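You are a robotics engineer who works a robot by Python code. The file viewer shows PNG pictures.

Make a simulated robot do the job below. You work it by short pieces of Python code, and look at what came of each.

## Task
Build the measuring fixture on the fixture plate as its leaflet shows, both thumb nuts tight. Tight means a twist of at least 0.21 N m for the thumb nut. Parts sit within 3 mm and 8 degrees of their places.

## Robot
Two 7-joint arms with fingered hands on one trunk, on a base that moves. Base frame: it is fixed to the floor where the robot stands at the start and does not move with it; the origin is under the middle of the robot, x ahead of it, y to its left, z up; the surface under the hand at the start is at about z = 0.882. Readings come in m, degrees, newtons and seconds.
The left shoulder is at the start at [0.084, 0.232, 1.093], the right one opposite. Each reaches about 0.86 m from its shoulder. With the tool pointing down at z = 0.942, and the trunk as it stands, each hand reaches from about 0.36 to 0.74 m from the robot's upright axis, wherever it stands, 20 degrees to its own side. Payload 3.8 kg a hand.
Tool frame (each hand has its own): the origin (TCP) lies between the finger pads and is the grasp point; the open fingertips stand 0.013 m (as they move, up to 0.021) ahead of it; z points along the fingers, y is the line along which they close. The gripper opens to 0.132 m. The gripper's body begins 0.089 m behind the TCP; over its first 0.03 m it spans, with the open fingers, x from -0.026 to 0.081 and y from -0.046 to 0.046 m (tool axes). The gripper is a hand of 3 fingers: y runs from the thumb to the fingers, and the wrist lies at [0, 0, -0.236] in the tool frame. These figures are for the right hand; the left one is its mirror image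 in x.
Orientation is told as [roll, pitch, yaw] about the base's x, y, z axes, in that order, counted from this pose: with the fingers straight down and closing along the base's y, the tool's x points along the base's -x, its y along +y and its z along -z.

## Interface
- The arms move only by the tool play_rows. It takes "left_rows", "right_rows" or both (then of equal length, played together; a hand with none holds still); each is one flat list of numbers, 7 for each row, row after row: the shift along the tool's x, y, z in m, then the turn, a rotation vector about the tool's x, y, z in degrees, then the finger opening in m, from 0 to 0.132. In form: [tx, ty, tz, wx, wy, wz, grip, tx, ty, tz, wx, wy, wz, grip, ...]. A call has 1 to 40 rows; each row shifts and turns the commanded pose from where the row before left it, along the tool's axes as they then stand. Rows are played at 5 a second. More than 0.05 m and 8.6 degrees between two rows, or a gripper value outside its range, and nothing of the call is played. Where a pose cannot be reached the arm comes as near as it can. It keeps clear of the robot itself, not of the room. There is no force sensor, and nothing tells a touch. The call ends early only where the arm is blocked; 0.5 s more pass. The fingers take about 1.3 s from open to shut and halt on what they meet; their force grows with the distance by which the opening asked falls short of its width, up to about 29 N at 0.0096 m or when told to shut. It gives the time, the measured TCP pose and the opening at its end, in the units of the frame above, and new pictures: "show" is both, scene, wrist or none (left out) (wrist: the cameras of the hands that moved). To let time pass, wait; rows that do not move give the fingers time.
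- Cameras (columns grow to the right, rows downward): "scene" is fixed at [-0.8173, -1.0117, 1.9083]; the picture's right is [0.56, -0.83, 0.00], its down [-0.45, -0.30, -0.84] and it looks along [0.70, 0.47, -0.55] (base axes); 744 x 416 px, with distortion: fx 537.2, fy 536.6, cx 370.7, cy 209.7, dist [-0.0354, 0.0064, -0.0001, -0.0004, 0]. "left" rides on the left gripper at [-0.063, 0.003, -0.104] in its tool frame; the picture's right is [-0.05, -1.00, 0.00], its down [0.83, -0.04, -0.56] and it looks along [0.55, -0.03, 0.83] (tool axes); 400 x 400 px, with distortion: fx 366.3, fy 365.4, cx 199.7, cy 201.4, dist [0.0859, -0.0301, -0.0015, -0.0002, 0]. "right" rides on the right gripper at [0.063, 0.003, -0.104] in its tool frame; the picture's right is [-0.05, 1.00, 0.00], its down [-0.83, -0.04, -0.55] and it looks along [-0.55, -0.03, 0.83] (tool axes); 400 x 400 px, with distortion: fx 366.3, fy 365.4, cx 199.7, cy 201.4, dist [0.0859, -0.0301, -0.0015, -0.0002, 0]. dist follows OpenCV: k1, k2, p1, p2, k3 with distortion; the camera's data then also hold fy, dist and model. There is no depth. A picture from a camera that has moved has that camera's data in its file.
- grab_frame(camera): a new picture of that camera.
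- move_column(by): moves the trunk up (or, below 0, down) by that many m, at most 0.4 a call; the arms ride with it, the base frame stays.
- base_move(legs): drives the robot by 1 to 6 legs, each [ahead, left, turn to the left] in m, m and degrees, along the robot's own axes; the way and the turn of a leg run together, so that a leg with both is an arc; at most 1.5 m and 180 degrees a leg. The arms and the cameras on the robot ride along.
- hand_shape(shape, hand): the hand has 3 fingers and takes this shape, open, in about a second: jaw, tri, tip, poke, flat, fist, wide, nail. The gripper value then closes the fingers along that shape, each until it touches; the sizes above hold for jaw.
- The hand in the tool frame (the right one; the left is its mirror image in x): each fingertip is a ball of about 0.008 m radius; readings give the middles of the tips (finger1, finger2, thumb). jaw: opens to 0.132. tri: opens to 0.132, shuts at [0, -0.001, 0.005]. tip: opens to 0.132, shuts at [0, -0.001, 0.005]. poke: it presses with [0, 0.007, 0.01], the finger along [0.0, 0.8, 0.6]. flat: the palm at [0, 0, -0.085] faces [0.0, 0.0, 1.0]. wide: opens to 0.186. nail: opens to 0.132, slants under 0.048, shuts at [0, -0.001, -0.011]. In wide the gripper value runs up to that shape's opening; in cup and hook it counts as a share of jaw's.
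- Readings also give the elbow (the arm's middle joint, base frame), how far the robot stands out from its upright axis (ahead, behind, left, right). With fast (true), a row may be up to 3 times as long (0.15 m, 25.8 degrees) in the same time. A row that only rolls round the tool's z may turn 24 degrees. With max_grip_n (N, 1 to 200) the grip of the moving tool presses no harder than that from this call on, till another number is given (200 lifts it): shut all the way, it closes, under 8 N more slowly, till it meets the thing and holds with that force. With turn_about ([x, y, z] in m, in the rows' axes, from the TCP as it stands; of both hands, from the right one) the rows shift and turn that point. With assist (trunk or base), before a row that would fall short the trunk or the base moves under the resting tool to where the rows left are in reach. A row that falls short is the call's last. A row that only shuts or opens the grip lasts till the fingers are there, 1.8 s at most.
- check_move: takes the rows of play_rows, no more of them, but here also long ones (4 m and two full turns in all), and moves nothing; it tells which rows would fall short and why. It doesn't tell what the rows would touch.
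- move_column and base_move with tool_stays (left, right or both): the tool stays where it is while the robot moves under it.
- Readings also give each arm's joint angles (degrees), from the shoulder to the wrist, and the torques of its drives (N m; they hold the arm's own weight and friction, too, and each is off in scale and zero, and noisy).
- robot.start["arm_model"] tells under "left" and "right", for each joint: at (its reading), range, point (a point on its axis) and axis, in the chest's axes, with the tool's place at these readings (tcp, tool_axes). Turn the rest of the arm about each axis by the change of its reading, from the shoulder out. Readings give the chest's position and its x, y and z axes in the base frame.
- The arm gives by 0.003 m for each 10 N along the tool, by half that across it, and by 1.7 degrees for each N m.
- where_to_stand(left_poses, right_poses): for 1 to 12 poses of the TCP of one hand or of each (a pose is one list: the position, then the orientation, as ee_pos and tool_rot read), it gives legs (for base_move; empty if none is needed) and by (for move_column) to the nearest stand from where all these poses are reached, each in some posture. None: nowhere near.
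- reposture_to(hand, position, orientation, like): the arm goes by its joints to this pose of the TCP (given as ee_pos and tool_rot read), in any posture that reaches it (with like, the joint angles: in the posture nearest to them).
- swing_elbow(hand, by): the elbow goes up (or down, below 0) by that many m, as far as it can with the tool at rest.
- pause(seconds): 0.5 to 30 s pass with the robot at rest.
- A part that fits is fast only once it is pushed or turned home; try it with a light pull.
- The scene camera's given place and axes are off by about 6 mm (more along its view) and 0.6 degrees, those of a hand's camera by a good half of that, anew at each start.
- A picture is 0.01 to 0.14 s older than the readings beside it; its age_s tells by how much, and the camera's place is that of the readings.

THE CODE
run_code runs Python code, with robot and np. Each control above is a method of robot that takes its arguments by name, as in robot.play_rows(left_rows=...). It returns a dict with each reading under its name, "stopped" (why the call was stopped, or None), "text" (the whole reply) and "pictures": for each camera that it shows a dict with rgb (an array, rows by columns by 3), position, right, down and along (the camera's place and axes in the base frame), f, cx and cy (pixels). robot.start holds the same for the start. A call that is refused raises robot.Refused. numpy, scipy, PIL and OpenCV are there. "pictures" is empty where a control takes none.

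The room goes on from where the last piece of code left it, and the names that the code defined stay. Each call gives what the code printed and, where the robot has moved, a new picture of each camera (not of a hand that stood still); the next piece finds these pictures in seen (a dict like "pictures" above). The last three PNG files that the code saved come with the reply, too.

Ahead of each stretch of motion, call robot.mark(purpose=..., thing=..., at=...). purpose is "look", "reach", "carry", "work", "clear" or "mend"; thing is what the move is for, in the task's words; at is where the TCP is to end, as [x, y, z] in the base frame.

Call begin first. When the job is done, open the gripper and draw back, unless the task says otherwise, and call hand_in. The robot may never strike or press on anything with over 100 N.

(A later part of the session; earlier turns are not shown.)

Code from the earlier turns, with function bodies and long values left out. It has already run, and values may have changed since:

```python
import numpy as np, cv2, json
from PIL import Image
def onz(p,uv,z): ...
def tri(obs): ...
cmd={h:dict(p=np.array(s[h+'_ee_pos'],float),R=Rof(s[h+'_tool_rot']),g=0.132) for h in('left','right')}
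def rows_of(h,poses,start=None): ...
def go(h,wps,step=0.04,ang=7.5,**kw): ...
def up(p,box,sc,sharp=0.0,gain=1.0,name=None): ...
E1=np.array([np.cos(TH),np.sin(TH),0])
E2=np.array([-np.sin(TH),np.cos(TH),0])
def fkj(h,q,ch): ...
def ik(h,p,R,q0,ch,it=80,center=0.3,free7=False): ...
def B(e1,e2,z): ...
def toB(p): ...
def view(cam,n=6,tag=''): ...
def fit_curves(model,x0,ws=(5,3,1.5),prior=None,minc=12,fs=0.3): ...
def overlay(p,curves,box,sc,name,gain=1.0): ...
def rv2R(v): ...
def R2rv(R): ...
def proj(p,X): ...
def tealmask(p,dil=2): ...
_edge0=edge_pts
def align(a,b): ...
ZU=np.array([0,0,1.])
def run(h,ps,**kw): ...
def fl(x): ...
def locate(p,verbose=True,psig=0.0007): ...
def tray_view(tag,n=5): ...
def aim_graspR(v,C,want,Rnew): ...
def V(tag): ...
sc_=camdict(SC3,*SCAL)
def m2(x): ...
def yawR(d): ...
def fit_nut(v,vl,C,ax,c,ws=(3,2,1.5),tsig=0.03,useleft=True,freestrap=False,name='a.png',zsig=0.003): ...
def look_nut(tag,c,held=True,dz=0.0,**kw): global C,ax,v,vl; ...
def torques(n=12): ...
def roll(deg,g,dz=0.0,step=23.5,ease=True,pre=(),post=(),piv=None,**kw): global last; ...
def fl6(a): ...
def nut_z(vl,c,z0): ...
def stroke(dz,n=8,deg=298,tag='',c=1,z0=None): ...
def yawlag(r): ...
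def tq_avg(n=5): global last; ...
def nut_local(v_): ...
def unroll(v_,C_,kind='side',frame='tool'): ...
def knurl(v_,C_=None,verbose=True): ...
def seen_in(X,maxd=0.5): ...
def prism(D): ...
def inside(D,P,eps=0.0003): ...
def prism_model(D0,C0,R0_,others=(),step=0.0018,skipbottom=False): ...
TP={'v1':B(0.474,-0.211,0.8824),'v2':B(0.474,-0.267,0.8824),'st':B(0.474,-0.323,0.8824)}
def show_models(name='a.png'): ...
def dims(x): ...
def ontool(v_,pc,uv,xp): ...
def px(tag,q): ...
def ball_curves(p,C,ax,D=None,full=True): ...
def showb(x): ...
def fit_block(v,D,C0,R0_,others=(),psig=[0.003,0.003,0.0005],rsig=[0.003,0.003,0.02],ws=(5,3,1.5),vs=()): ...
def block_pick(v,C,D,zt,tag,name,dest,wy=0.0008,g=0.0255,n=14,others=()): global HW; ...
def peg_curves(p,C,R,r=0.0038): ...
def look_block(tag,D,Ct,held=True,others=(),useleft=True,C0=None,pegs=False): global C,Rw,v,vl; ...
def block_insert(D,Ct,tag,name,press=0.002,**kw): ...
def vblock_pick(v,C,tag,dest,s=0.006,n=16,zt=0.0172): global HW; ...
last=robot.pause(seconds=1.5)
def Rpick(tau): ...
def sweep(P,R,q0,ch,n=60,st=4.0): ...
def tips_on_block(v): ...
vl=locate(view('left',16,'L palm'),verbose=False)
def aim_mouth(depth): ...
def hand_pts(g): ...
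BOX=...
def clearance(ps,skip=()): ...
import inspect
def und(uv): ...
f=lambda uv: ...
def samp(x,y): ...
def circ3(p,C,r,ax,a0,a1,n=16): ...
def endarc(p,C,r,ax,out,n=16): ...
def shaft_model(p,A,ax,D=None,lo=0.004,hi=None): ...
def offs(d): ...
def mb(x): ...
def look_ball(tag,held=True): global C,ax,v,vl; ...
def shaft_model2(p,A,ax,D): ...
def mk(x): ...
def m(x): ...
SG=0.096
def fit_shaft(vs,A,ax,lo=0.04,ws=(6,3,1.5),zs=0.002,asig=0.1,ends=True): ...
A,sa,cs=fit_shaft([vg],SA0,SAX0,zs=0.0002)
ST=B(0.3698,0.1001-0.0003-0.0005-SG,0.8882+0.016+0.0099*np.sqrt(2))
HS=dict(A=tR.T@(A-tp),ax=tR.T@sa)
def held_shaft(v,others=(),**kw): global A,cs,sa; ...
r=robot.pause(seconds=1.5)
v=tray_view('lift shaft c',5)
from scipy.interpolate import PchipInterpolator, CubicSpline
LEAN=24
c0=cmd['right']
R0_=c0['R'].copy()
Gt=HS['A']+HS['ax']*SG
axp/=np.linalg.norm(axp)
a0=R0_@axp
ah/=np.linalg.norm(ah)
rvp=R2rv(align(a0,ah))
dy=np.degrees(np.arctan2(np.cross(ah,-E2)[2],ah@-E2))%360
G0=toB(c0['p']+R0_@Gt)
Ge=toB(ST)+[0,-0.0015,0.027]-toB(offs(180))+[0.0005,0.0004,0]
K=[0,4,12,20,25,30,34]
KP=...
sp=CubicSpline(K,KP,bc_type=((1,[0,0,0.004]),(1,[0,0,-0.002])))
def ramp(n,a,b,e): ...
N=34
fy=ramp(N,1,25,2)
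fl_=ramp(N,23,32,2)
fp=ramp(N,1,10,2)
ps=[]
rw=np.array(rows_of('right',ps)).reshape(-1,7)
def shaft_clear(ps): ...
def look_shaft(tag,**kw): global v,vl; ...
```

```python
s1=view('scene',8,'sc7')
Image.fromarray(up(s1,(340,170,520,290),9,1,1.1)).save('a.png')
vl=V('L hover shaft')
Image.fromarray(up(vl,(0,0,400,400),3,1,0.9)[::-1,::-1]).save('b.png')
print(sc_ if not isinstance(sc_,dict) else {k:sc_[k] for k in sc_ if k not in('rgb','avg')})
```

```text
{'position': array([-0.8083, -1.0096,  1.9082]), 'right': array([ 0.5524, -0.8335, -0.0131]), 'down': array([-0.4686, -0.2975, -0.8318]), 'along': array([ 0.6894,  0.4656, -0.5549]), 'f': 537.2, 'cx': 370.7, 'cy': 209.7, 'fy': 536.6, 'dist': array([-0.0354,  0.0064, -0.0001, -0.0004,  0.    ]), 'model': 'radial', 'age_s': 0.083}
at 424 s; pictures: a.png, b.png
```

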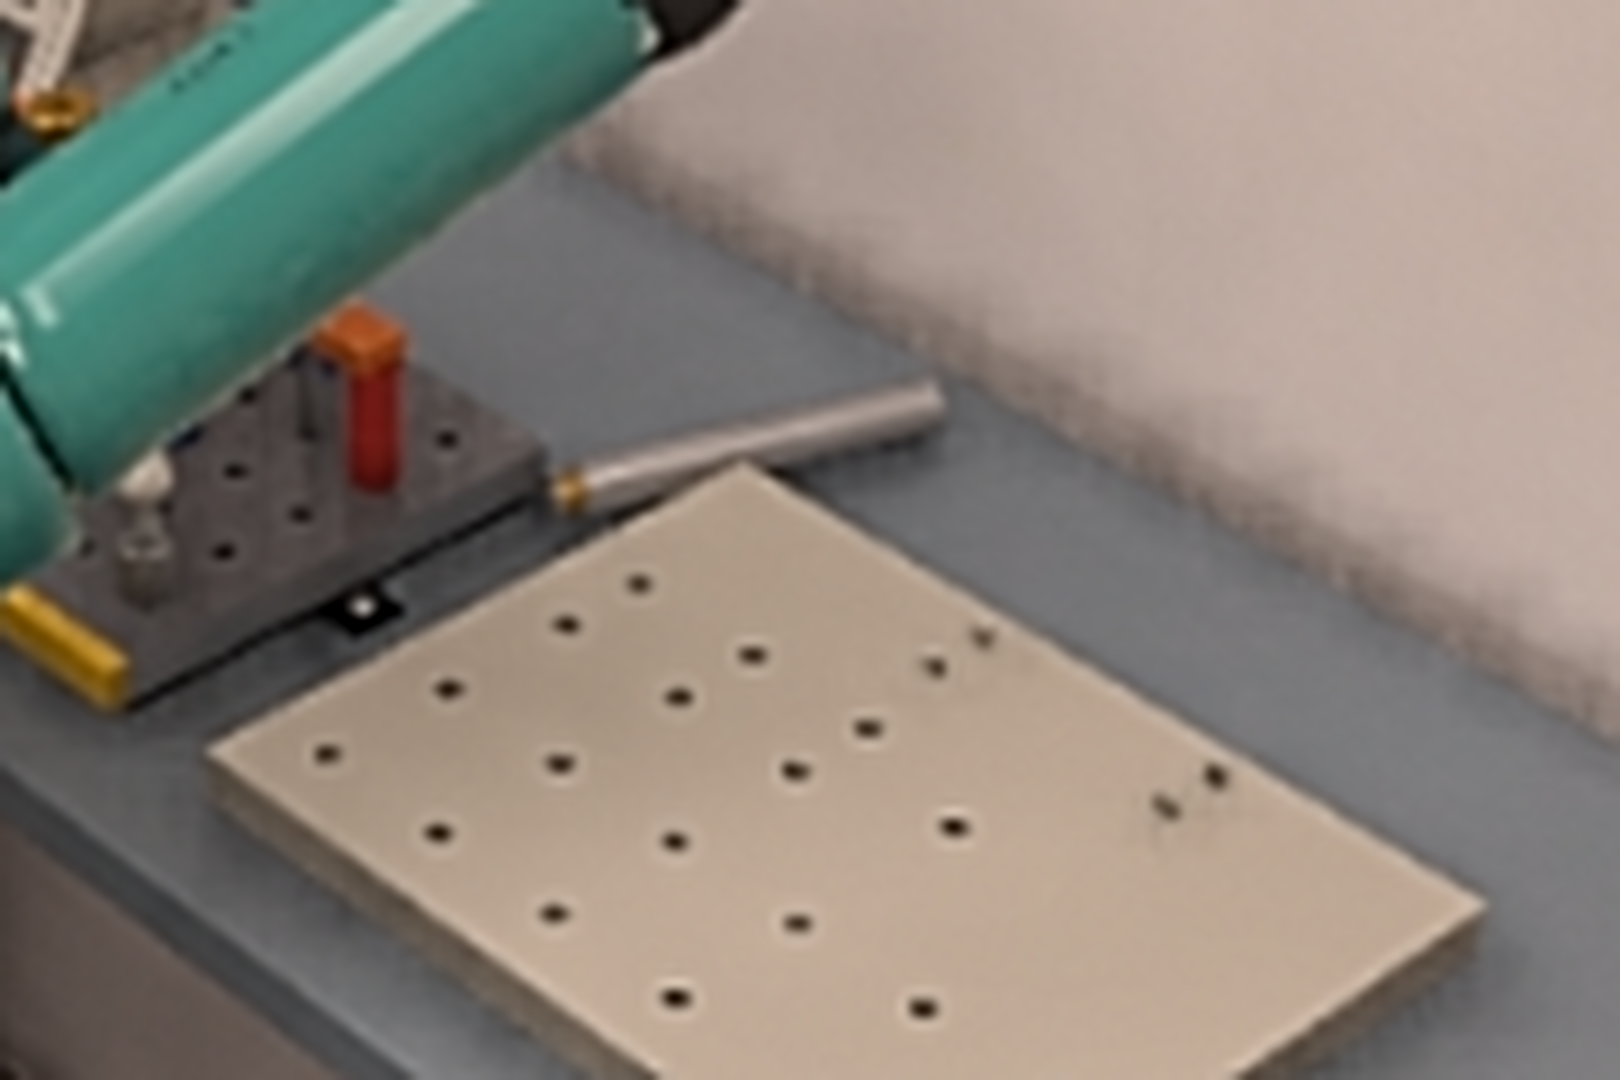

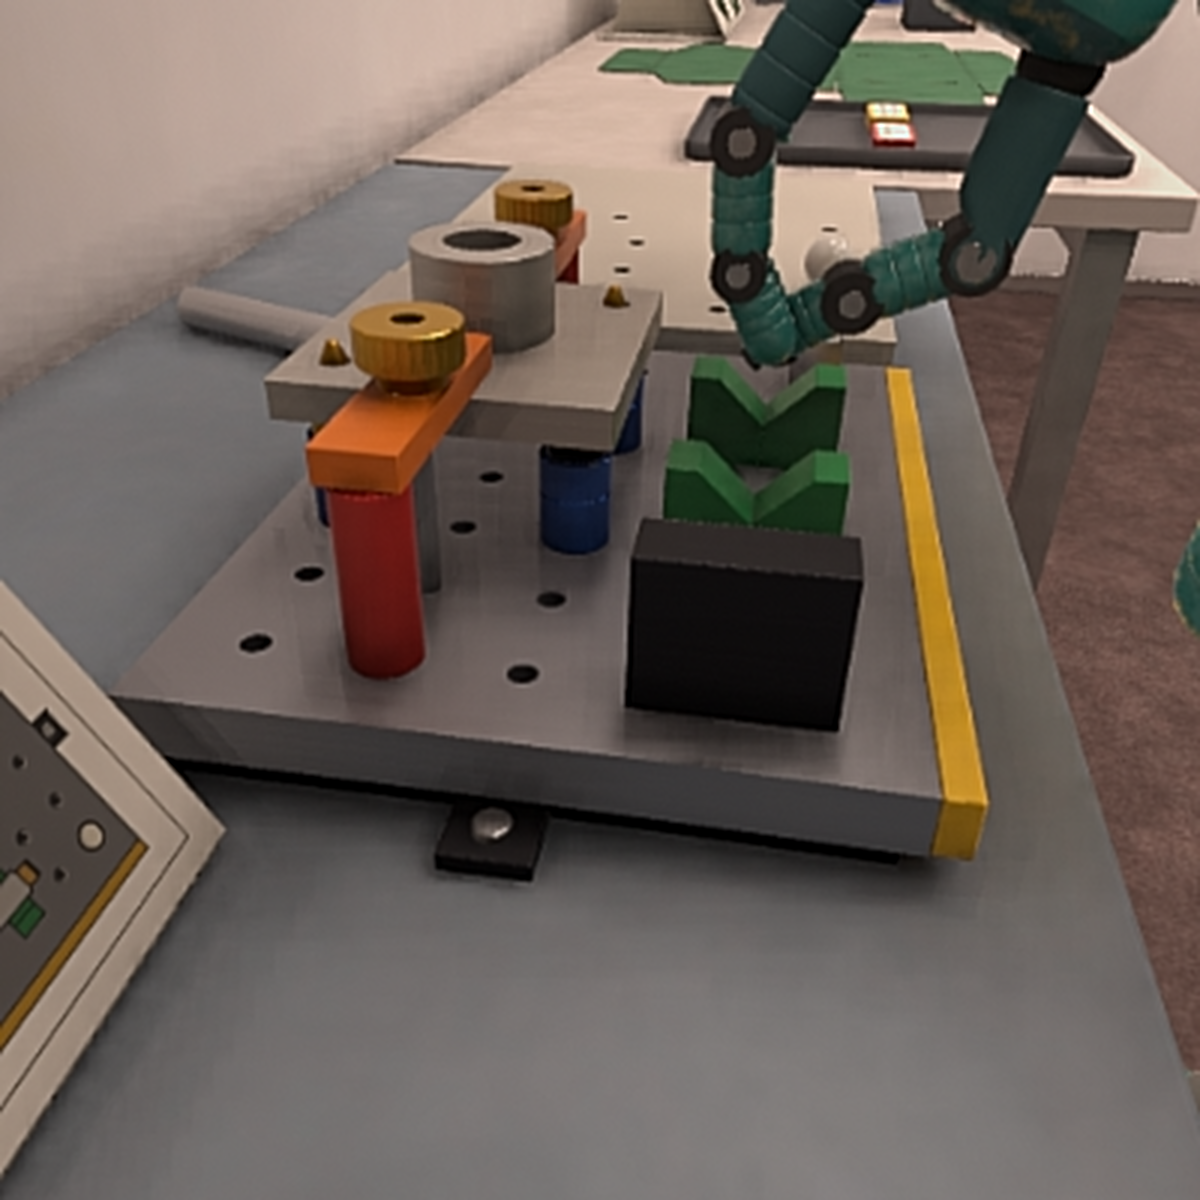

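```python
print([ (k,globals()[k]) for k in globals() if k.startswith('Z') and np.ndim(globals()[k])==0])
sc=dict(sc_); sc['avg']=s1['avg']; sc['rgb']=s1['rgb']; sc['cam']='scene'; sc['maskteal']=False
px=lambda x,y: np.array([340+(x+.5)/9-.5,170+(y+.5)/9-.5])
print('tray corners',[np.round(toB(onz(sc,px(*k),0.8824)),4).tolist() for k in[(742,460),(205,748),(1488,905)]])
print('plate corner',toB(onz(sc,px(545,445),0.8882)))
ul=np.array([399-(185+.5)/3+.5,399-(305+.5)/3+.5])
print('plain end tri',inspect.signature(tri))
for z in(0.872,0.876,0.880):
    print(z,'plain',toB(onz(sc,px(935,400),z)),'tip',toB(onz(sc,px(560,494),z)),'left plain',toB(onz(vl['cal'],ul,z)))
s2=view('scene',8,'sc8'); print('moved?',np.abs(s2['avg']/s2['avg'].mean()-s1['avg']/s1['avg'].mean())[205:235,395:450].max(), robot.grab_frame(camera='scene').get('time_s'))
```

```text
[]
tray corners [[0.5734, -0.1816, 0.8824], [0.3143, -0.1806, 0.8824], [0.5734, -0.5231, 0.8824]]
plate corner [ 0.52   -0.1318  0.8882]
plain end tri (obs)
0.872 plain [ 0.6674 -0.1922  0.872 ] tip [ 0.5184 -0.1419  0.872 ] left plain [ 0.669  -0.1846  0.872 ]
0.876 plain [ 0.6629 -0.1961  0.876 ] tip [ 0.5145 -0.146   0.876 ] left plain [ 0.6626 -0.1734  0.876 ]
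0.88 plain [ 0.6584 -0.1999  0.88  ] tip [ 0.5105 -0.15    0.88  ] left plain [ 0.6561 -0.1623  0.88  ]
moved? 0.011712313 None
at 424 s; pictures: none, as the robot has not moved
```

```python
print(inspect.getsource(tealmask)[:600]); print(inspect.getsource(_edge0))
print({k:np.round(toB(x_),4).tolist() for k,x_ in TP.items()})
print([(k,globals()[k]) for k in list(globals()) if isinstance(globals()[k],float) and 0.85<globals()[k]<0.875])
```

```text
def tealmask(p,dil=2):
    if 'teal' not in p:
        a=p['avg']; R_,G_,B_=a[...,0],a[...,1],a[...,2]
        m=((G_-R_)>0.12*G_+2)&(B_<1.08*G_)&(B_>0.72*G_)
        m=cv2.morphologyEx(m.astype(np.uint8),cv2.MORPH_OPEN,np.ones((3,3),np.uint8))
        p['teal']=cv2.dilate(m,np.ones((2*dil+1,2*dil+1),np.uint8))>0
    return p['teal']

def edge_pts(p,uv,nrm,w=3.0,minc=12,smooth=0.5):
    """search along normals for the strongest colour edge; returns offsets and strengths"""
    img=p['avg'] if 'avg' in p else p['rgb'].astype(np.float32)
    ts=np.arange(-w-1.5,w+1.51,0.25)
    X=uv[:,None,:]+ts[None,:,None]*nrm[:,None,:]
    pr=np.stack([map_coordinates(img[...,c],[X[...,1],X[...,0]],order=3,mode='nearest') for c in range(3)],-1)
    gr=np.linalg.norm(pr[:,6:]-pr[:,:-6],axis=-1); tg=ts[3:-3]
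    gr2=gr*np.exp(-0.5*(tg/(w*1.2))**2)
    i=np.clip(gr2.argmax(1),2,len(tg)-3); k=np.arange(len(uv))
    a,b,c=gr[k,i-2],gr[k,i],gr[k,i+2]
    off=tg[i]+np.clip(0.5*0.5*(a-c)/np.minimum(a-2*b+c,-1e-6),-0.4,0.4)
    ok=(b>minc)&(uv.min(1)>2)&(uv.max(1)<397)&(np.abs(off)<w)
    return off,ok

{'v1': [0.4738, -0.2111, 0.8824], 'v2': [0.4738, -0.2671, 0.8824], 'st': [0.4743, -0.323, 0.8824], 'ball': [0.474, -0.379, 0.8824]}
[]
at 424 s; pictures: none, as the robot has not moved
```

```python
def crop_cam(p,x0,y0):
    q=dict(p); q['avg']=p['avg'][y0:y0+400,x0:x0+400]; q['rgb']=q['avg']; q['cx']=p['cx']-x0; q['cy']=p['cy']-y0; return q
scc=crop_cam(sc,250,10); scc['avg']=(s1['avg']+s2['avg'])[10:410,250:650]/2
def mk(x):
    ax=E1*np.cos(x[3])+E2*np.sin(x[3]); return B(x[0],x[1],x[2]),ax
def m(x):
    A_,a_=mk(x); o=shaft_model(scc,A_,a_); l=shaft_model(vl['cal'],A_,a_,hi=0.05)[:3]; return o+l
x,e,n=fit_curves(m,[0.669,-0.191,0.8712,np.arctan2(0.0503,-0.149)],ws=(3,2,1.5),minc=5); print(np.round(x,4),np.degrees(x[3]),e,n)
A1,sa1=mk(x); print('tip',toB(A1+sa1*0.158),'COM',toB(A1+sa1*0.0765))
w1=np.cross(ZU,sa1)
for nm,k in[('tray corner',B(0.5734,-0.1812,0.88)),('plate corner',B(0.5245,-0.134,0.88)),('plate corner2',B(0.52,-0.1318,0.88))]: print(nm,'along',round((k-A1)@sa1,4),'side',round((k-A1)@w1,4))
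a=overlay(scc,[c[1] for c in shaft_model(scc,A1,sa1)],(135,185,205,235),14,None,1.1)
u=proj(vl['cal'],A1).astype(int); b=overlay(vl['cal'],[c[1] for c in m(x) if c[0] is not scc],(u[0]-55,u[1]-30,u[0]+15,u[1]+20),14,None,1.1)[::-1,::-1]
Image.fromarray(np.concatenate([a,b],0)).save('a.png')
```

```text
[ 0.666  -0.1935  0.8687  2.8084] 160.91113423572673 0.13355942762532158 198
tip [ 0.5167 -0.1418  0.8687] COM [ 0.5937 -0.1685  0.8687]
tray corner along 0.0915 side 0.0187
plate corner along 0.1532 side -0.0099
plate corner2 along 0.1581 side -0.0106
at 424 s; pictures: a.png
```

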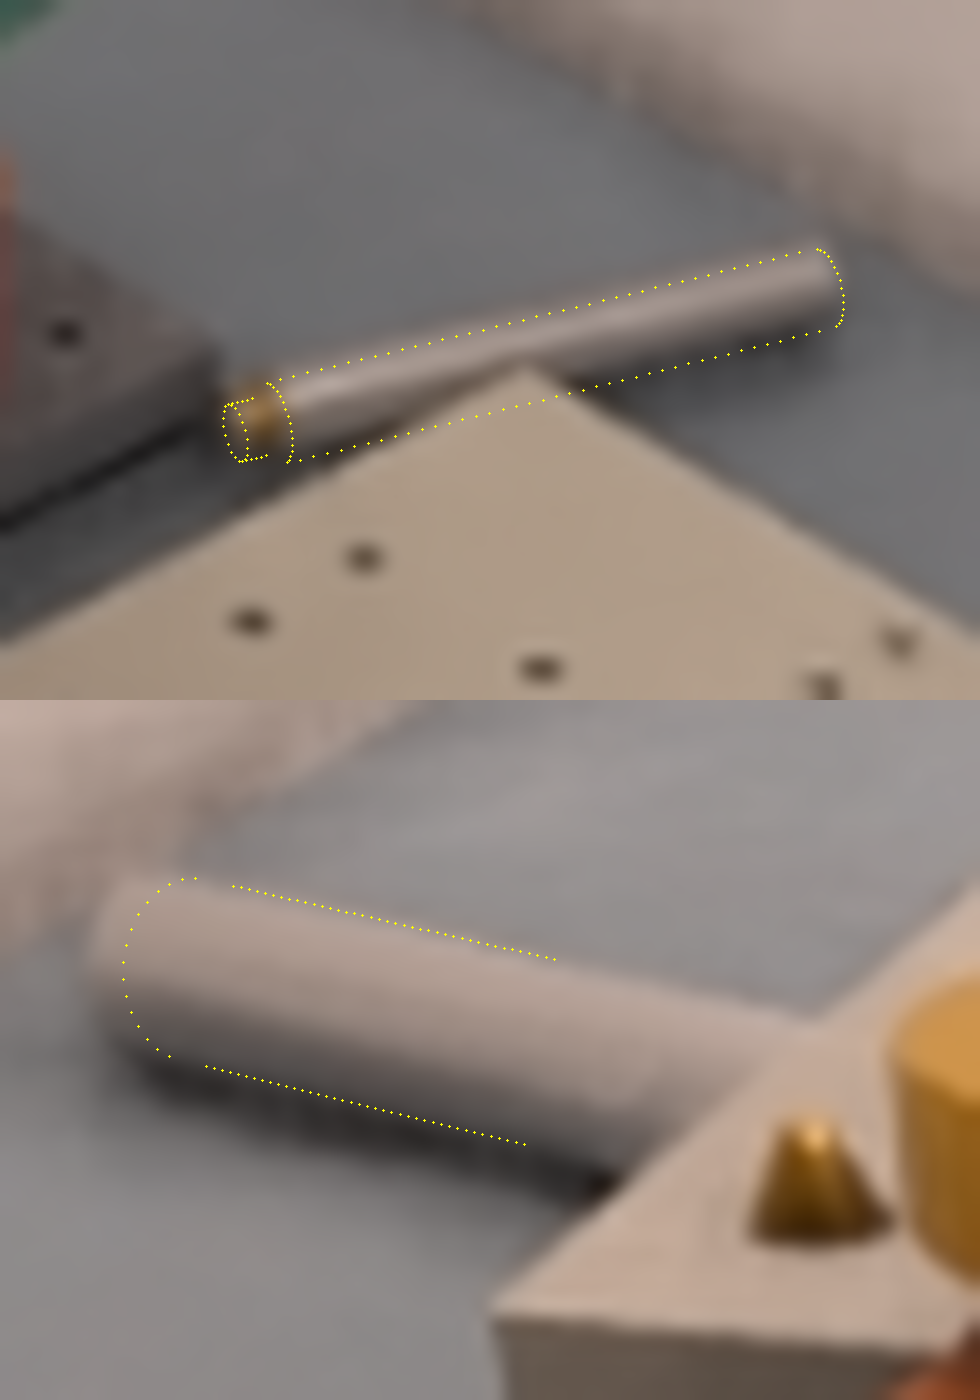

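```python
A1=B(0.6675,-0.192,0.8715); sa1=E1*np.cos(np.radians(161.0))+E2*np.sin(np.radians(161.0))
SG=0.075; G=A1+sa1*SG; y2=161.0+90-360
ph=G+[0,0,0.005+0.04]-offs(y2)
c0=cmd['right']; R0_=c0['R'].copy()
Rv=yawR(180); rvl=R2rv(Rv@R0_.T); print(np.degrees(rvl))
N=38; fy=ramp(N,1,37,1); fl_=ramp(N,1,16,1)
K=[0,5,14,26,33,38]; P0=toB(c0['p']); Ph=toB(ph)
KP=np.array([P0,[0.374,-0.004,0.992],[0.43,-0.07,1.008],[0.555,-0.152,0.99],[Ph[0]-0.002,Ph[1]+0.001,0.948],Ph])
sp=CubicSpline(K,KP,bc_type=((1,[0,0,0.008]),(1,[0,0,-0.004])))
ps=[(B(*sp(k+1)),rv2R(ZU*np.radians((y2-180)*fy[k]))@rv2R(rvl*fl_[k])@R0_,0.030*min(1,(k+1)/12)) for k in range(N)]
rw=np.array(rows_of('right',ps)).reshape(-1,7); print(np.round(np.linalg.norm(rw[:,:3],axis=1)*1000),np.round(np.linalg.norm(rw[:,3:6],axis=1),1))
print(clearance(ps))
print(robot.check_move(right_rows=rows_of('right',ps+[(ph-[0,0,0.04],ps[-1][1],0.03)]))['text'])
```

```text
[ 2.5481 24.2013 -0.8841]
[ 9.  9.  9.  9.  9.  8.  8.  9.  9. 10. 11. 12. 12. 13. 13. 13. 13. 14. 13. 13. 13. 13. 12. 12. 11. 11. 10. 10.  9.  9.  8.  8.  8.  8.  7.  7.  6.  5.] [4.1 8.2 8.2 8.2 8.2 8.2 8.2 8.2 8.2 8.2 8.2 8.2 8.2 8.2 8.2 8.1 8.  8.  8.  8.  8.  8.  8.  8.  8.  8.  8.  8.  8.  8.  8.  8.  8.  8.  8.  8.  4.  0. ]
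{}
every row is in reach
right fingertips at the last pose, as now bent (base frame): [[0.519, -0.313, 0.872], [0.539, -0.327, 0.872], [0.526, -0.324, 0.874]]
(h, p, R, q0, ch, it=80, center=0.3, free7=False)
at 424 s; pictures: scene
```

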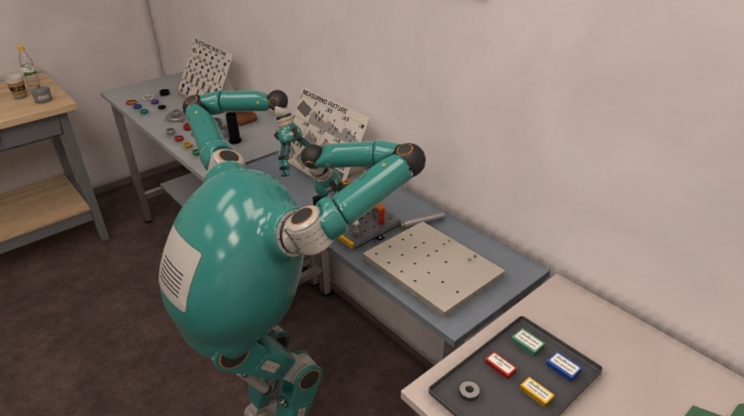

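```python
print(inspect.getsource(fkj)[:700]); 
try:
    ch=(np.array(last['chest position']),np.array(last['chest axes']).reshape(3,3).T)
    q=np.array(last['right_joint angles'])
    print(fkj('right',q,ch)[0],last['right_ee_pos'])
    for k,(p_,R_,g_) in enumerate(ps):
        q,e_,mg,el=ik('right',p_,R_,q,ch,it=12)
        if k%6==0 or k==N-1: print(k,np.round(q),round(e_,4),round(mg,1))
except Exception as ex: print('ERR',ex)
```

```text
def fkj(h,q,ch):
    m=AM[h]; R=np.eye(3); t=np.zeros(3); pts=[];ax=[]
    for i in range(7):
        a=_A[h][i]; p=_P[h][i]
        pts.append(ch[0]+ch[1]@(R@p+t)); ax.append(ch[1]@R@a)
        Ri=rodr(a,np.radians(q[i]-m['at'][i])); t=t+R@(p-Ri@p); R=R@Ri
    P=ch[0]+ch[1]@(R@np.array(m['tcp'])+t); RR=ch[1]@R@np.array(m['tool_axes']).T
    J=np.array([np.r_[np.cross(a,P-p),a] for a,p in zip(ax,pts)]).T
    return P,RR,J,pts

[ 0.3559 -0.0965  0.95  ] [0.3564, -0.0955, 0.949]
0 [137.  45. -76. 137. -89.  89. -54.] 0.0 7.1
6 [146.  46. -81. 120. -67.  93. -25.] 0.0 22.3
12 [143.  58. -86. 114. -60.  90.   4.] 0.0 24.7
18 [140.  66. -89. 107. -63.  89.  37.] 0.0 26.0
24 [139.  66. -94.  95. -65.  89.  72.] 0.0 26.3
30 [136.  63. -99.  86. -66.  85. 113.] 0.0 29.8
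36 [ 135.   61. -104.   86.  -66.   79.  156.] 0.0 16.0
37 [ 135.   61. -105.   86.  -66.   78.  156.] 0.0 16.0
at 424 s; pictures: none, as the robot has not moved
```

```python
robot.mark(purpose='mend',thing='shaft',at=fl(G+[0,0,0.005]))
run('right',ps,max_grip_n=17)
v=tray_view('pre fallen')
overlay(v['cal'],[c[1] for c in shaft_model(v['cal'],A1,sa1)],(0,0,400,400),3,'a.png',1.2);
```

```text
right t 432.3 pos [0.5288, -0.3209, 0.9167] rot [-0.2, 0.3, -34.5] err mm [-0.7  0.3  0.7] deg [0.  0.4 0.2] open 0.0299 
   q [137.8, 60.1, -110.5, 85.9, -62.7, 75.4, 154.4] tq [14.83, 2.0, 5.28, -2.38, -0.01, 0.0, -0.05]
pre fallen marks 0 rms None tool [ 0.5954 -0.1661  0.9166] true-read [0. 0. 0.] true-cmd [-1.18  0.09  0.63] [-0.13  0.38  0.14] sd [0.7 0.7 0.7]
   tips [[0.0111, 0.0227, 0.0055], [-0.0123, 0.0234, 0.0054], [-0.0005, -0.0238, 0.0044]]
at 432 s; pictures: scene, right, a.png
```

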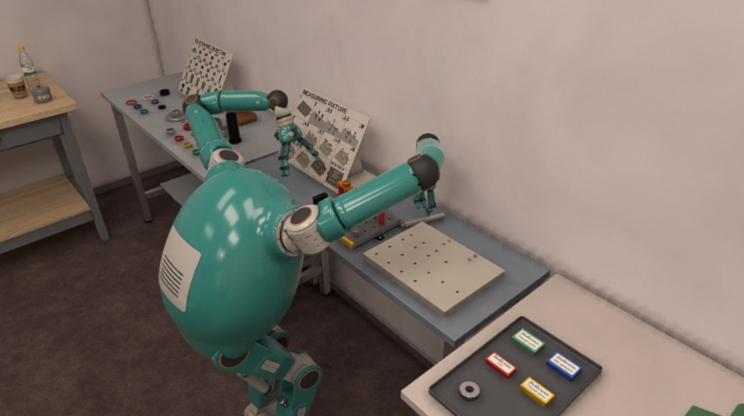

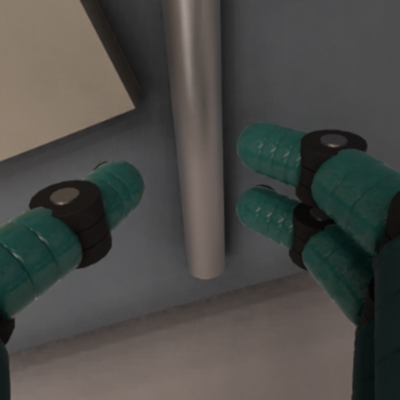

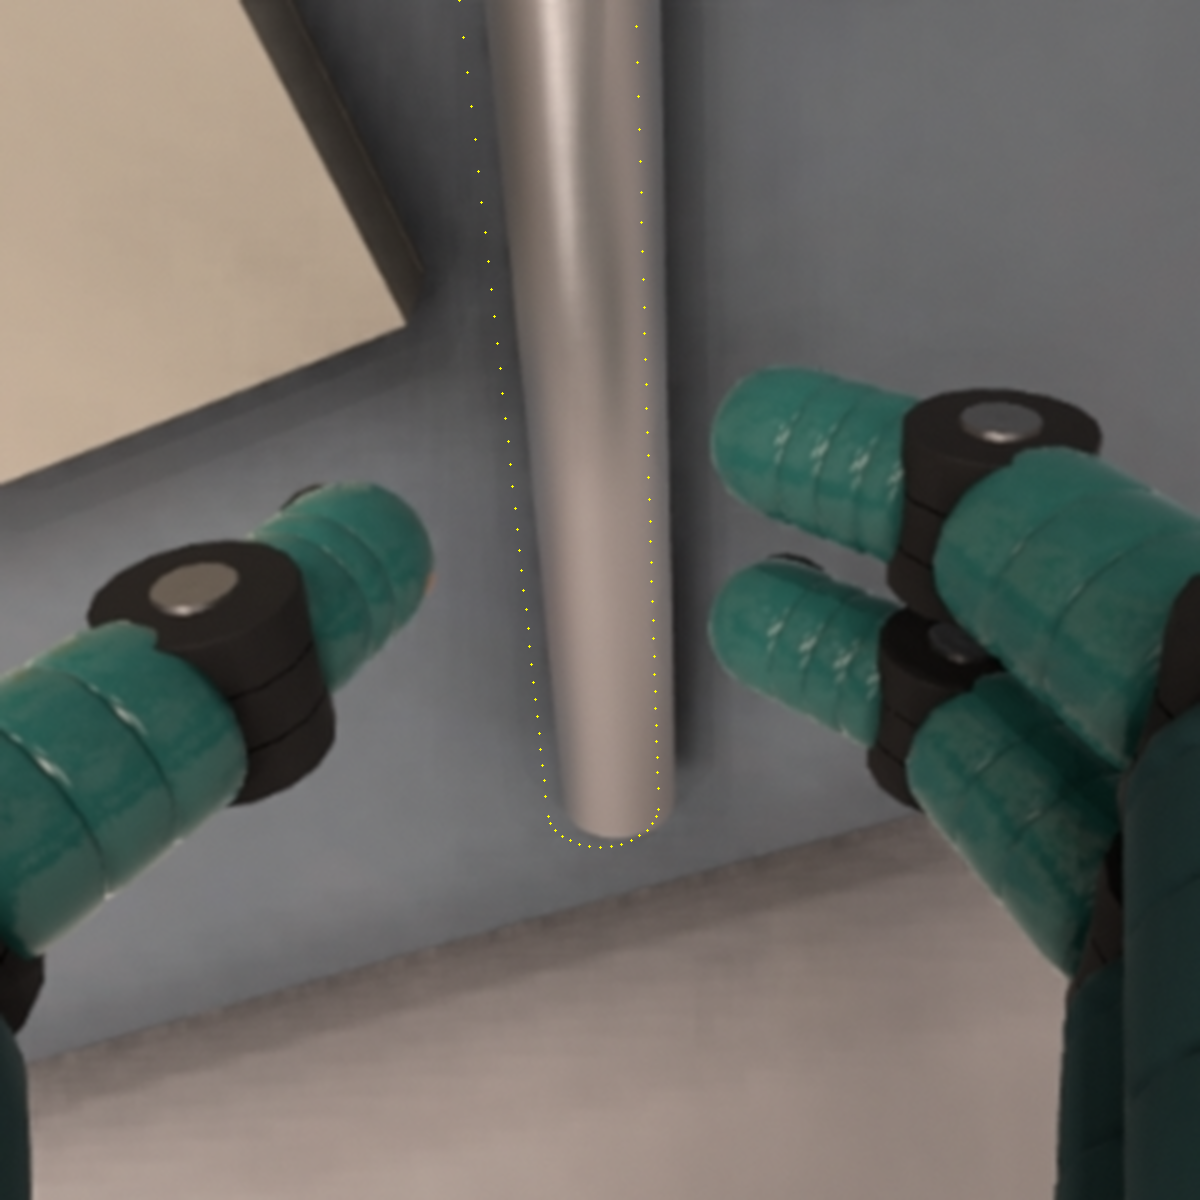

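```python
c=v['cal']; top=onz(c,np.array([405.5,324])/3-0.33,0.8824); print('corner',toB(top))
for z in(0.858,0.860,0.862,0.864): print(z,toB(onz(c,np.array([423,270])/3-0.33,z)))
def mk(x):
    ax=E1*np.cos(x[3])+E2*np.sin(x[3]); return B(x[0],x[1],x[2]),ax
def m(x):
    A_,a_=mk(x); return shaft_model(c,A_,a_,hi=0.135)[:3]
x,e,n=fit_curves(m,[0.667,-0.189,0.8705,np.radians(161)],ws=(6,3,1.5),minc=5); print(np.round(x,4),np.degrees(x[3]),e,n)
A1,sa1=mk(x); w1=np.cross(ZU,sa1); print('corner along, side',(top-A1)@sa1,(top-A1)@w1)
overlay(c,[k[1] for k in m(x)],(100,0,300,300),4,'a.png',1.3)
for t_ in('grip s1','grip s2','grip wp'):
    print(t_,toB(V(t_)['ee']))
```

```text
corner [ 0.5733 -0.1804  0.8824]
0.858 [ 0.5735 -0.1818  0.858 ]
0.86 [ 0.5731 -0.1813  0.86  ]
0.862 [ 0.5726 -0.1807  0.862 ]
0.864 [ 0.5722 -0.1802  0.864 ]
[ 0.6668 -0.1885  0.8712  2.8122] 161.12772295339553 0.08635504395274446 88
corner along, side 0.09109721972711288 0.02256927379953394
grip s1 [ 0.6379 -0.2098  0.8731]
grip s2 [0.3617 0.2975 0.8746]
grip wp [0.6231 0.0621 0.8888]
at 432 s; pictures: a.png
```

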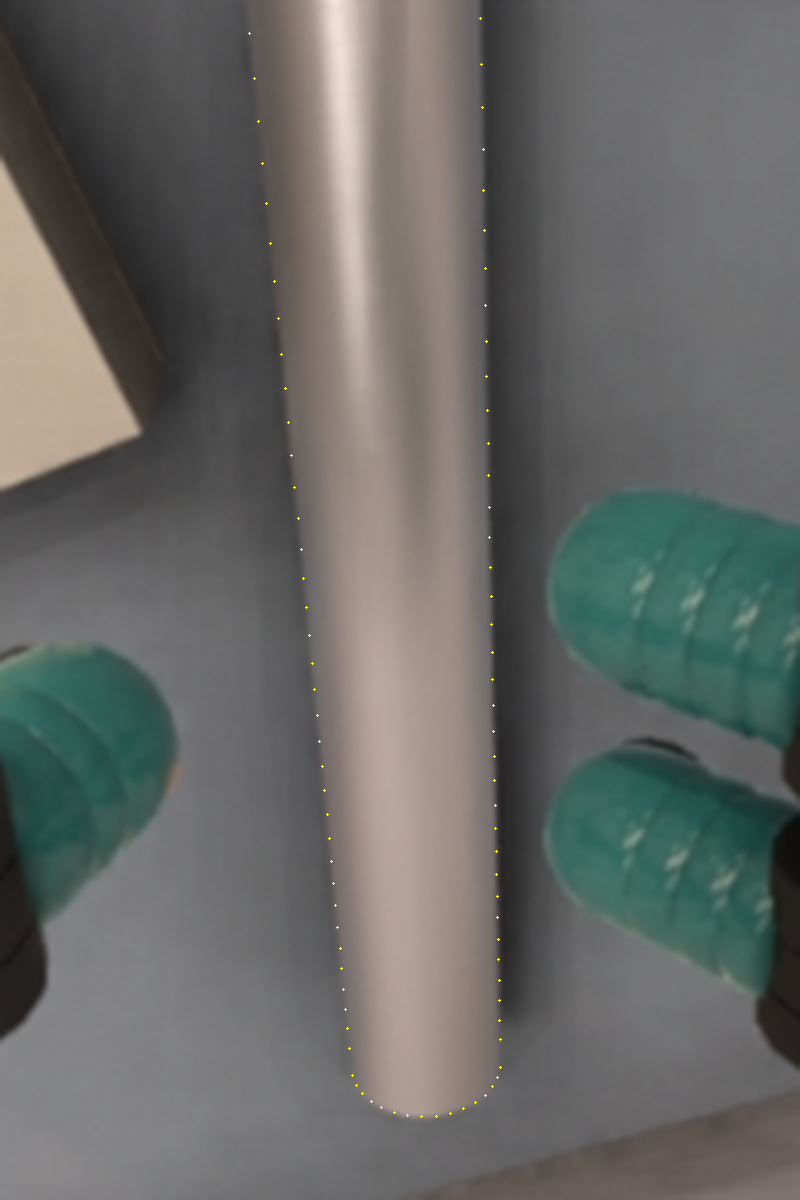

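```python
x2,e,n=fit_curves(lambda y:m([y[0],y[1],0.8706,y[2]]),[x[0],x[1],x[3]],ws=(2,1.5),minc=5); A1,sa1=mk([x2[0],x2[1],0.8706,x2[2]]); print(x2,e)
SG=0.0755; G=A1+sa1*SG
tp,tR=v['tool']; dRg=align(tR[:,0],sa1); Rg=dRg@v['cmd']['R']; print(np.degrees(R2rv(dRg)))
pg=aim_graspR(v,G,[0.0,-0.0004,0.0040],Rg); p0=cmd['right']['p'].copy(); d=p0[2]-pg[2]; print(toB(pg),toB(p0))
go('right',[(pg+[0,0,d*0.7],Rg,0.029,1),(pg+[0,0,d*0.38],Rg,0.029,1),(pg+[0,0,d*0.12],Rg,0.029,1),(pg,Rg,0.029,1),(None,None,0.0,1),(None,None,0.0,1)],max_grip_n=17)
vg=tray_view('grip fallen')
def fit_shaft(vs,A,ax,ws=(6,3,1.5),zs=0.002,asig=0.1,xs=0.002,parts=None):
    w=np.cross(ax,ZU); w/=np.linalg.norm(w); u=np.cross(w,ax); G0=A+ax*SG
    def mk(x):
        a=ax+w*x[3]+u*x[4]; a/=np.linalg.norm(a); return G0+ax*x[0]+w*x[1]+u*x[2]-a*SG,a
    def m(x):
        A_,a_=mk(x); o=[]
        for p_ in vs:
            cs=shaft_model(p_['cal'],A_,a_); o+=cs[:3] if (p_['cam']=='right' and not p_.get('whole')) else cs
        return o
    x,e,n=fit_curves(m,np.zeros(5),ws=ws,minc=5,prior=lambda x:np.r_[x[0]/xs,x[1]/0.002,x[2]/zs,x[3:]/asig]*0.3)
    A_,a_=mk(x); tp,tR=vs[0]['tool']
    print('plain end',toB(A_),'grip pt',toB(A_+a_*SG),'axis',np.round(toB(a_),4),'rise deg',round(np.degrees(np.arcsin(a_[2])),2),'fit',round(e,2),n)
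    print('   grip pt in tool',np.round(tR.T@(A_+a_*SG-tp)*1000,1),'axis in tool deg',np.round(np.degrees(tR.T@a_)[1:],2))
    return A_,a_,m(x)
A,sa,cs=fit_shaft([vg],A1,sa1)
ia=overlay(vg['cal'],[c[1] for c in cs],(40,0,340,380),3,None,1.3)
Image.fromarray(ia).save('a.png')
```

```text
[ 0.6674 -0.1888  2.8121] 0.09434440203894873
[-0.1804 -0.262  -0.0153]
[ 0.5973 -0.164   0.874 ] [ 0.5966 -0.1662  0.916 ]
right t 434.6 pos [0.5294, -0.3203, 0.8738] rot [-0.1, -0.4, -34.6] err mm [-1.4 -1.1 -0.2] deg [-0.1 -0.   0.1] open 0.0165 
   q [134.2, 59.3, -111.5, 87.7, -65.7, 70.2, 156.2] tq [14.92, 2.61, 5.33, -2.6, 0.09, 0.13, -0.05]
grip fallen marks 0 rms None tool [ 0.5961 -0.1655  0.8744] true-read [0. 0. 0.] true-cmd [-1.12 -1.44  0.39] [-0.05 -0.03  0.13] sd [0.7 0.7 0.7]
   tips [[0.0123, 0.0161, 0.0054], [-0.0121, 0.0156, 0.0047], [-0.0008, -0.0165, 0.0034]]
plain end [ 0.6675 -0.1901  0.8707] grip pt [ 0.5961 -0.1656  0.8712] axis [-0.946   0.3242  0.0074] rise deg 0.42 fit 0.08 75
   grip pt in tool [ 0.  -0.2  3.1] axis in tool deg [ 0.03 -0.79]
at 435 s; pictures: scene, right, a.png
```

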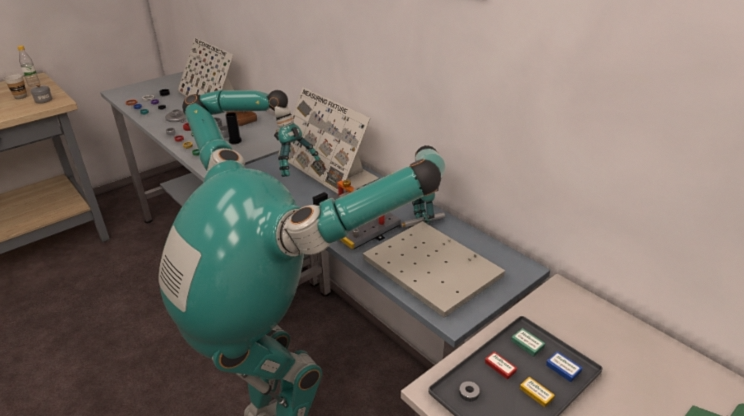

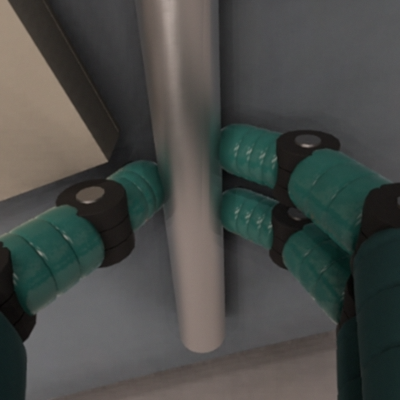

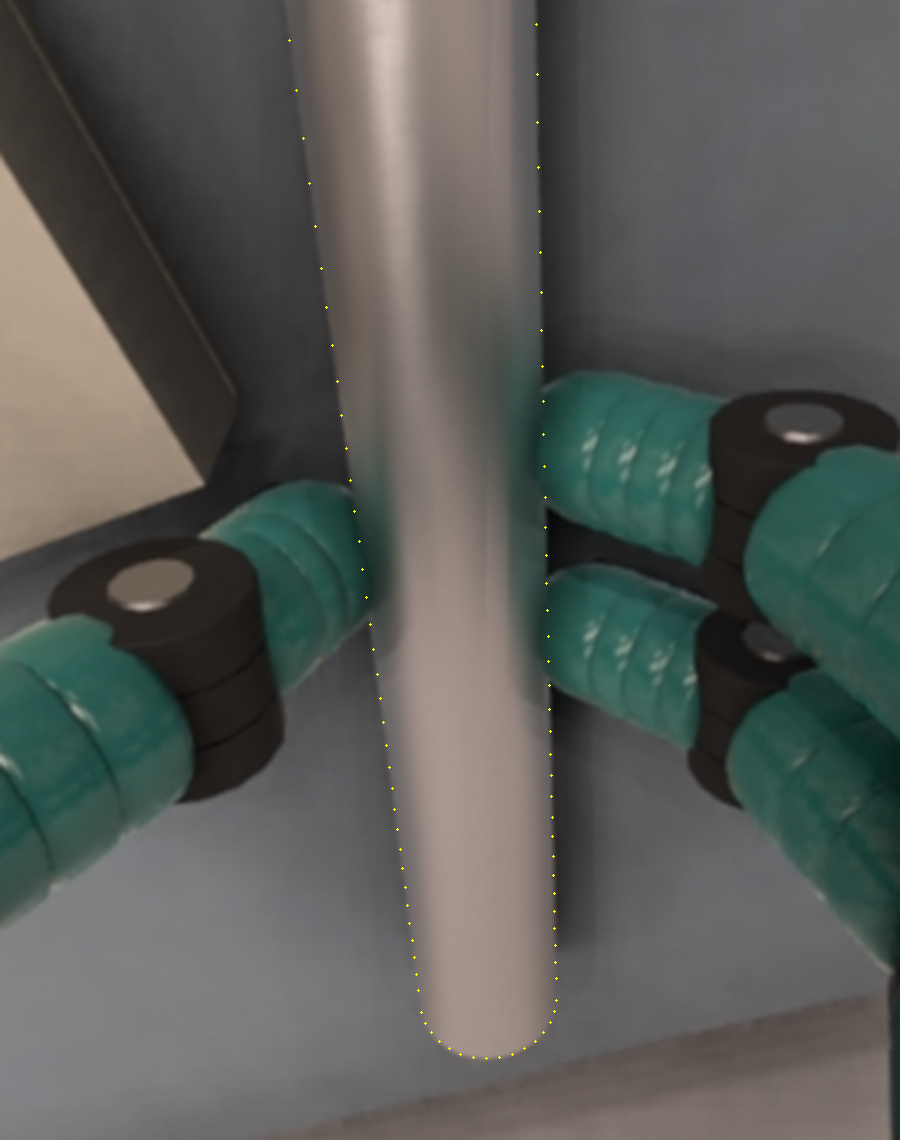

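```python
tp,tR=vg['tool']; HS=dict(A=tR.T@(A-tp),ax=tR.T@sa)
p0=cmd['right']['p'].copy()
go('right',[(p0+[0,0,0.004],None,None,1),(p0+[0,0,0.011],None,None,1),(p0+[0,0,0.020],None,None,1),(p0+[0,0,0.028],None,None,1),(p0+[0,0,0.034],None,None,1)])
v=tray_view('lift fallen',5); held_shaft(v)
Image.fromarray(np.concatenate([ia,overlay(v['cal'],[c[1] for c in cs],(40,0,340,380),3,None,1.3)],1)).save('a.png')
```

```text
right t 436.1 pos [0.5291, -0.3204, 0.9076] rot [-0.1, -0.4, -34.6] err mm [-1.7 -1.2 -0.4] deg [-0.1 -0.   0.1] open 0.0163 
   q [136.9, 60.2, -110.1, 86.9, -64.1, 74.2, 155.5] tq [16.44, 2.7, 6.53, -3.26, 0.02, -0.01, 0.0]
lift fallen marks 0 rms None tool [ 0.5955 -0.1651  0.9085] true-read [0. 0. 0.] true-cmd [-1.77 -1.09  0.52] [-0.02 -0.    0.07] sd [0.7 0.7 0.7]
   tips [[0.0123, 0.0161, 0.0054], [-0.0121, 0.0156, 0.0047], [-0.0008, -0.0165, 0.0034]]
plain end [ 0.6656 -0.1893  0.9053] grip pt [ 0.5942 -0.1648  0.9052] axis [-0.9457  0.3251 -0.0012] rise deg -0.07 fit 0.1 71
   grip pt in tool [ 1.3 -0.1  3.3] axis in tool deg [ 0.02 -0.26]
at 436 s; pictures: scene, right, a.png
```

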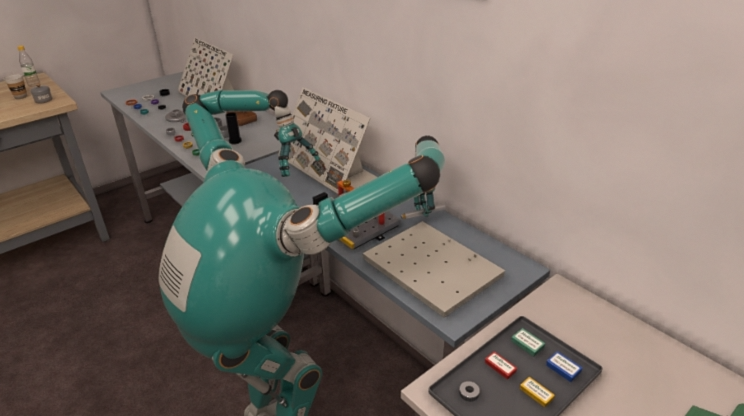

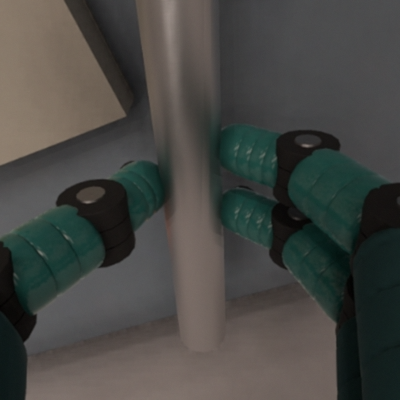

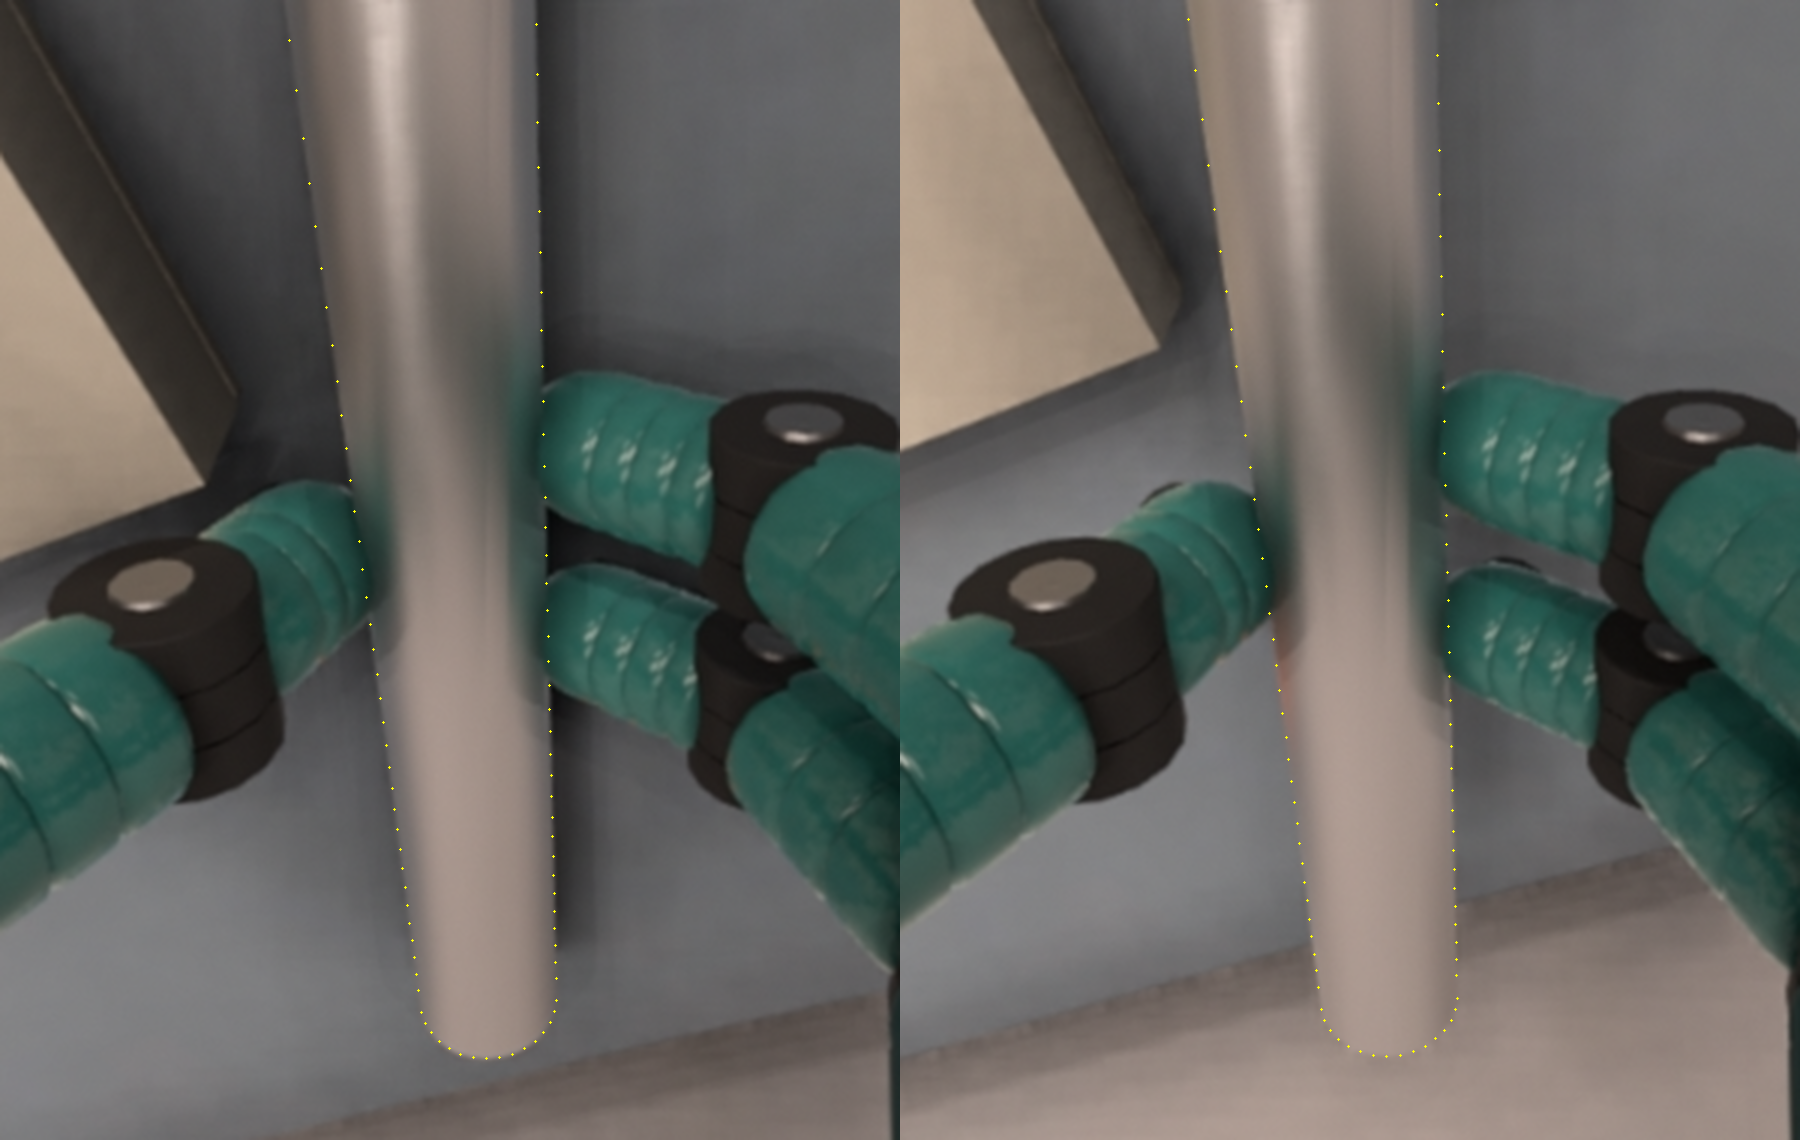

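```python
robot.mark(purpose='carry',thing='shaft',at=fl(B(0.3698,0.007,0.922)))
c0=cmd['right']; R0_=c0['R'].copy(); Gt=HS['A']+HS['ax']*SG; G0=toB(c0['p']+R0_@Gt)
N=20; fy=ramp(N,1,20,3); fs=ramp(N,1,20,4); dy1=104
P1=np.array([0.435,-0.238,0.925]); Pm=np.array([0.53,-0.225,0.922])
ps=[]
for k in range(N):
    t=fs[k]; R_=rv2R(ZU*np.radians(dy1*fy[k]))@R0_; g_=(1-t)**2*G0+2*t*(1-t)*Pm+t*t*P1
    ps.append((B(*g_)-R_@Gt,R_,0.0))
rw=np.array(rows_of('right',ps)).reshape(-1,7); print(np.round(np.linalg.norm(rw[:,:3],axis=1)*1000),np.round(np.linalg.norm(rw[:,3:6],axis=1),1))
BOX['chock']=[[0.527,0.562],[-0.322,-0.310],[0.88,0.895]]
cl=clearance([(p_,R_,0.018) for p_,R_,g_ in ps]); sl=shaft_clear(ps); print(cl,sl)
if min([k[0] for k in list(cl.values())+list(sl.values())])>0.004:
    run('right',ps); v=tray_view('turned shaft',5); held_shaft(v)
    overlay(v['cal'],[c[1] for c in cs],(0,0,400,400),3,'a.png',1.2)
```

```text
[ 2.  5.  7.  9. 11. 11. 11. 11. 11. 11. 11. 11. 11. 11. 12. 12. 10.  7.  5.  2.] [1.5 3.1 4.6 6.1 6.1 6.1 6.1 6.1 6.1 6.1 6.1 6.1 6.1 6.1 6.1 6.1 6.1 4.6 3.1 1.5]
{'tray': (np.float64(0.0156), 2, 8)} {'plate': (0.009, 0), 'tray': (0.016, 2)}
right t 440.5 pos [0.3533, -0.3475, 0.9289] rot [0.0, 0.0, 69.4] err mm [-1.6 -2.1  0.6] deg [-0.3  0.1  0.1] open 0.0157 
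   q [139.3, 90.5, -102.2, 126.1, -70.9, 80.9, 64.9] tq [10.49, -0.35, 6.64, -2.29, 0.01, -0.01, -0.05]
turned shaft marks 7 rms 0.46 tool [ 0.4334 -0.2378  0.9294] true-read [-1.   0.4  0.1] true-cmd [-1.6  -1.13  1.08] [-0.18  0.12  0.12] sd [0.12 0.11 0.22]
   tips [[0.0123, 0.0161, 0.0054], [-0.0121, 0.0156, 0.0047], [-0.0008, -0.0165, 0.0034]]
plain end [ 0.4402 -0.1638  0.9255] grip pt [ 0.4338 -0.239   0.9256] axis [-0.0856 -0.9963  0.0015] rise deg 0.09 fit 0.13 71
   grip pt in tool [ 1.2 -0.5  3.8] axis in tool deg [ 0.01 -0.22]
at 440 s; pictures: scene, right, a.png
```

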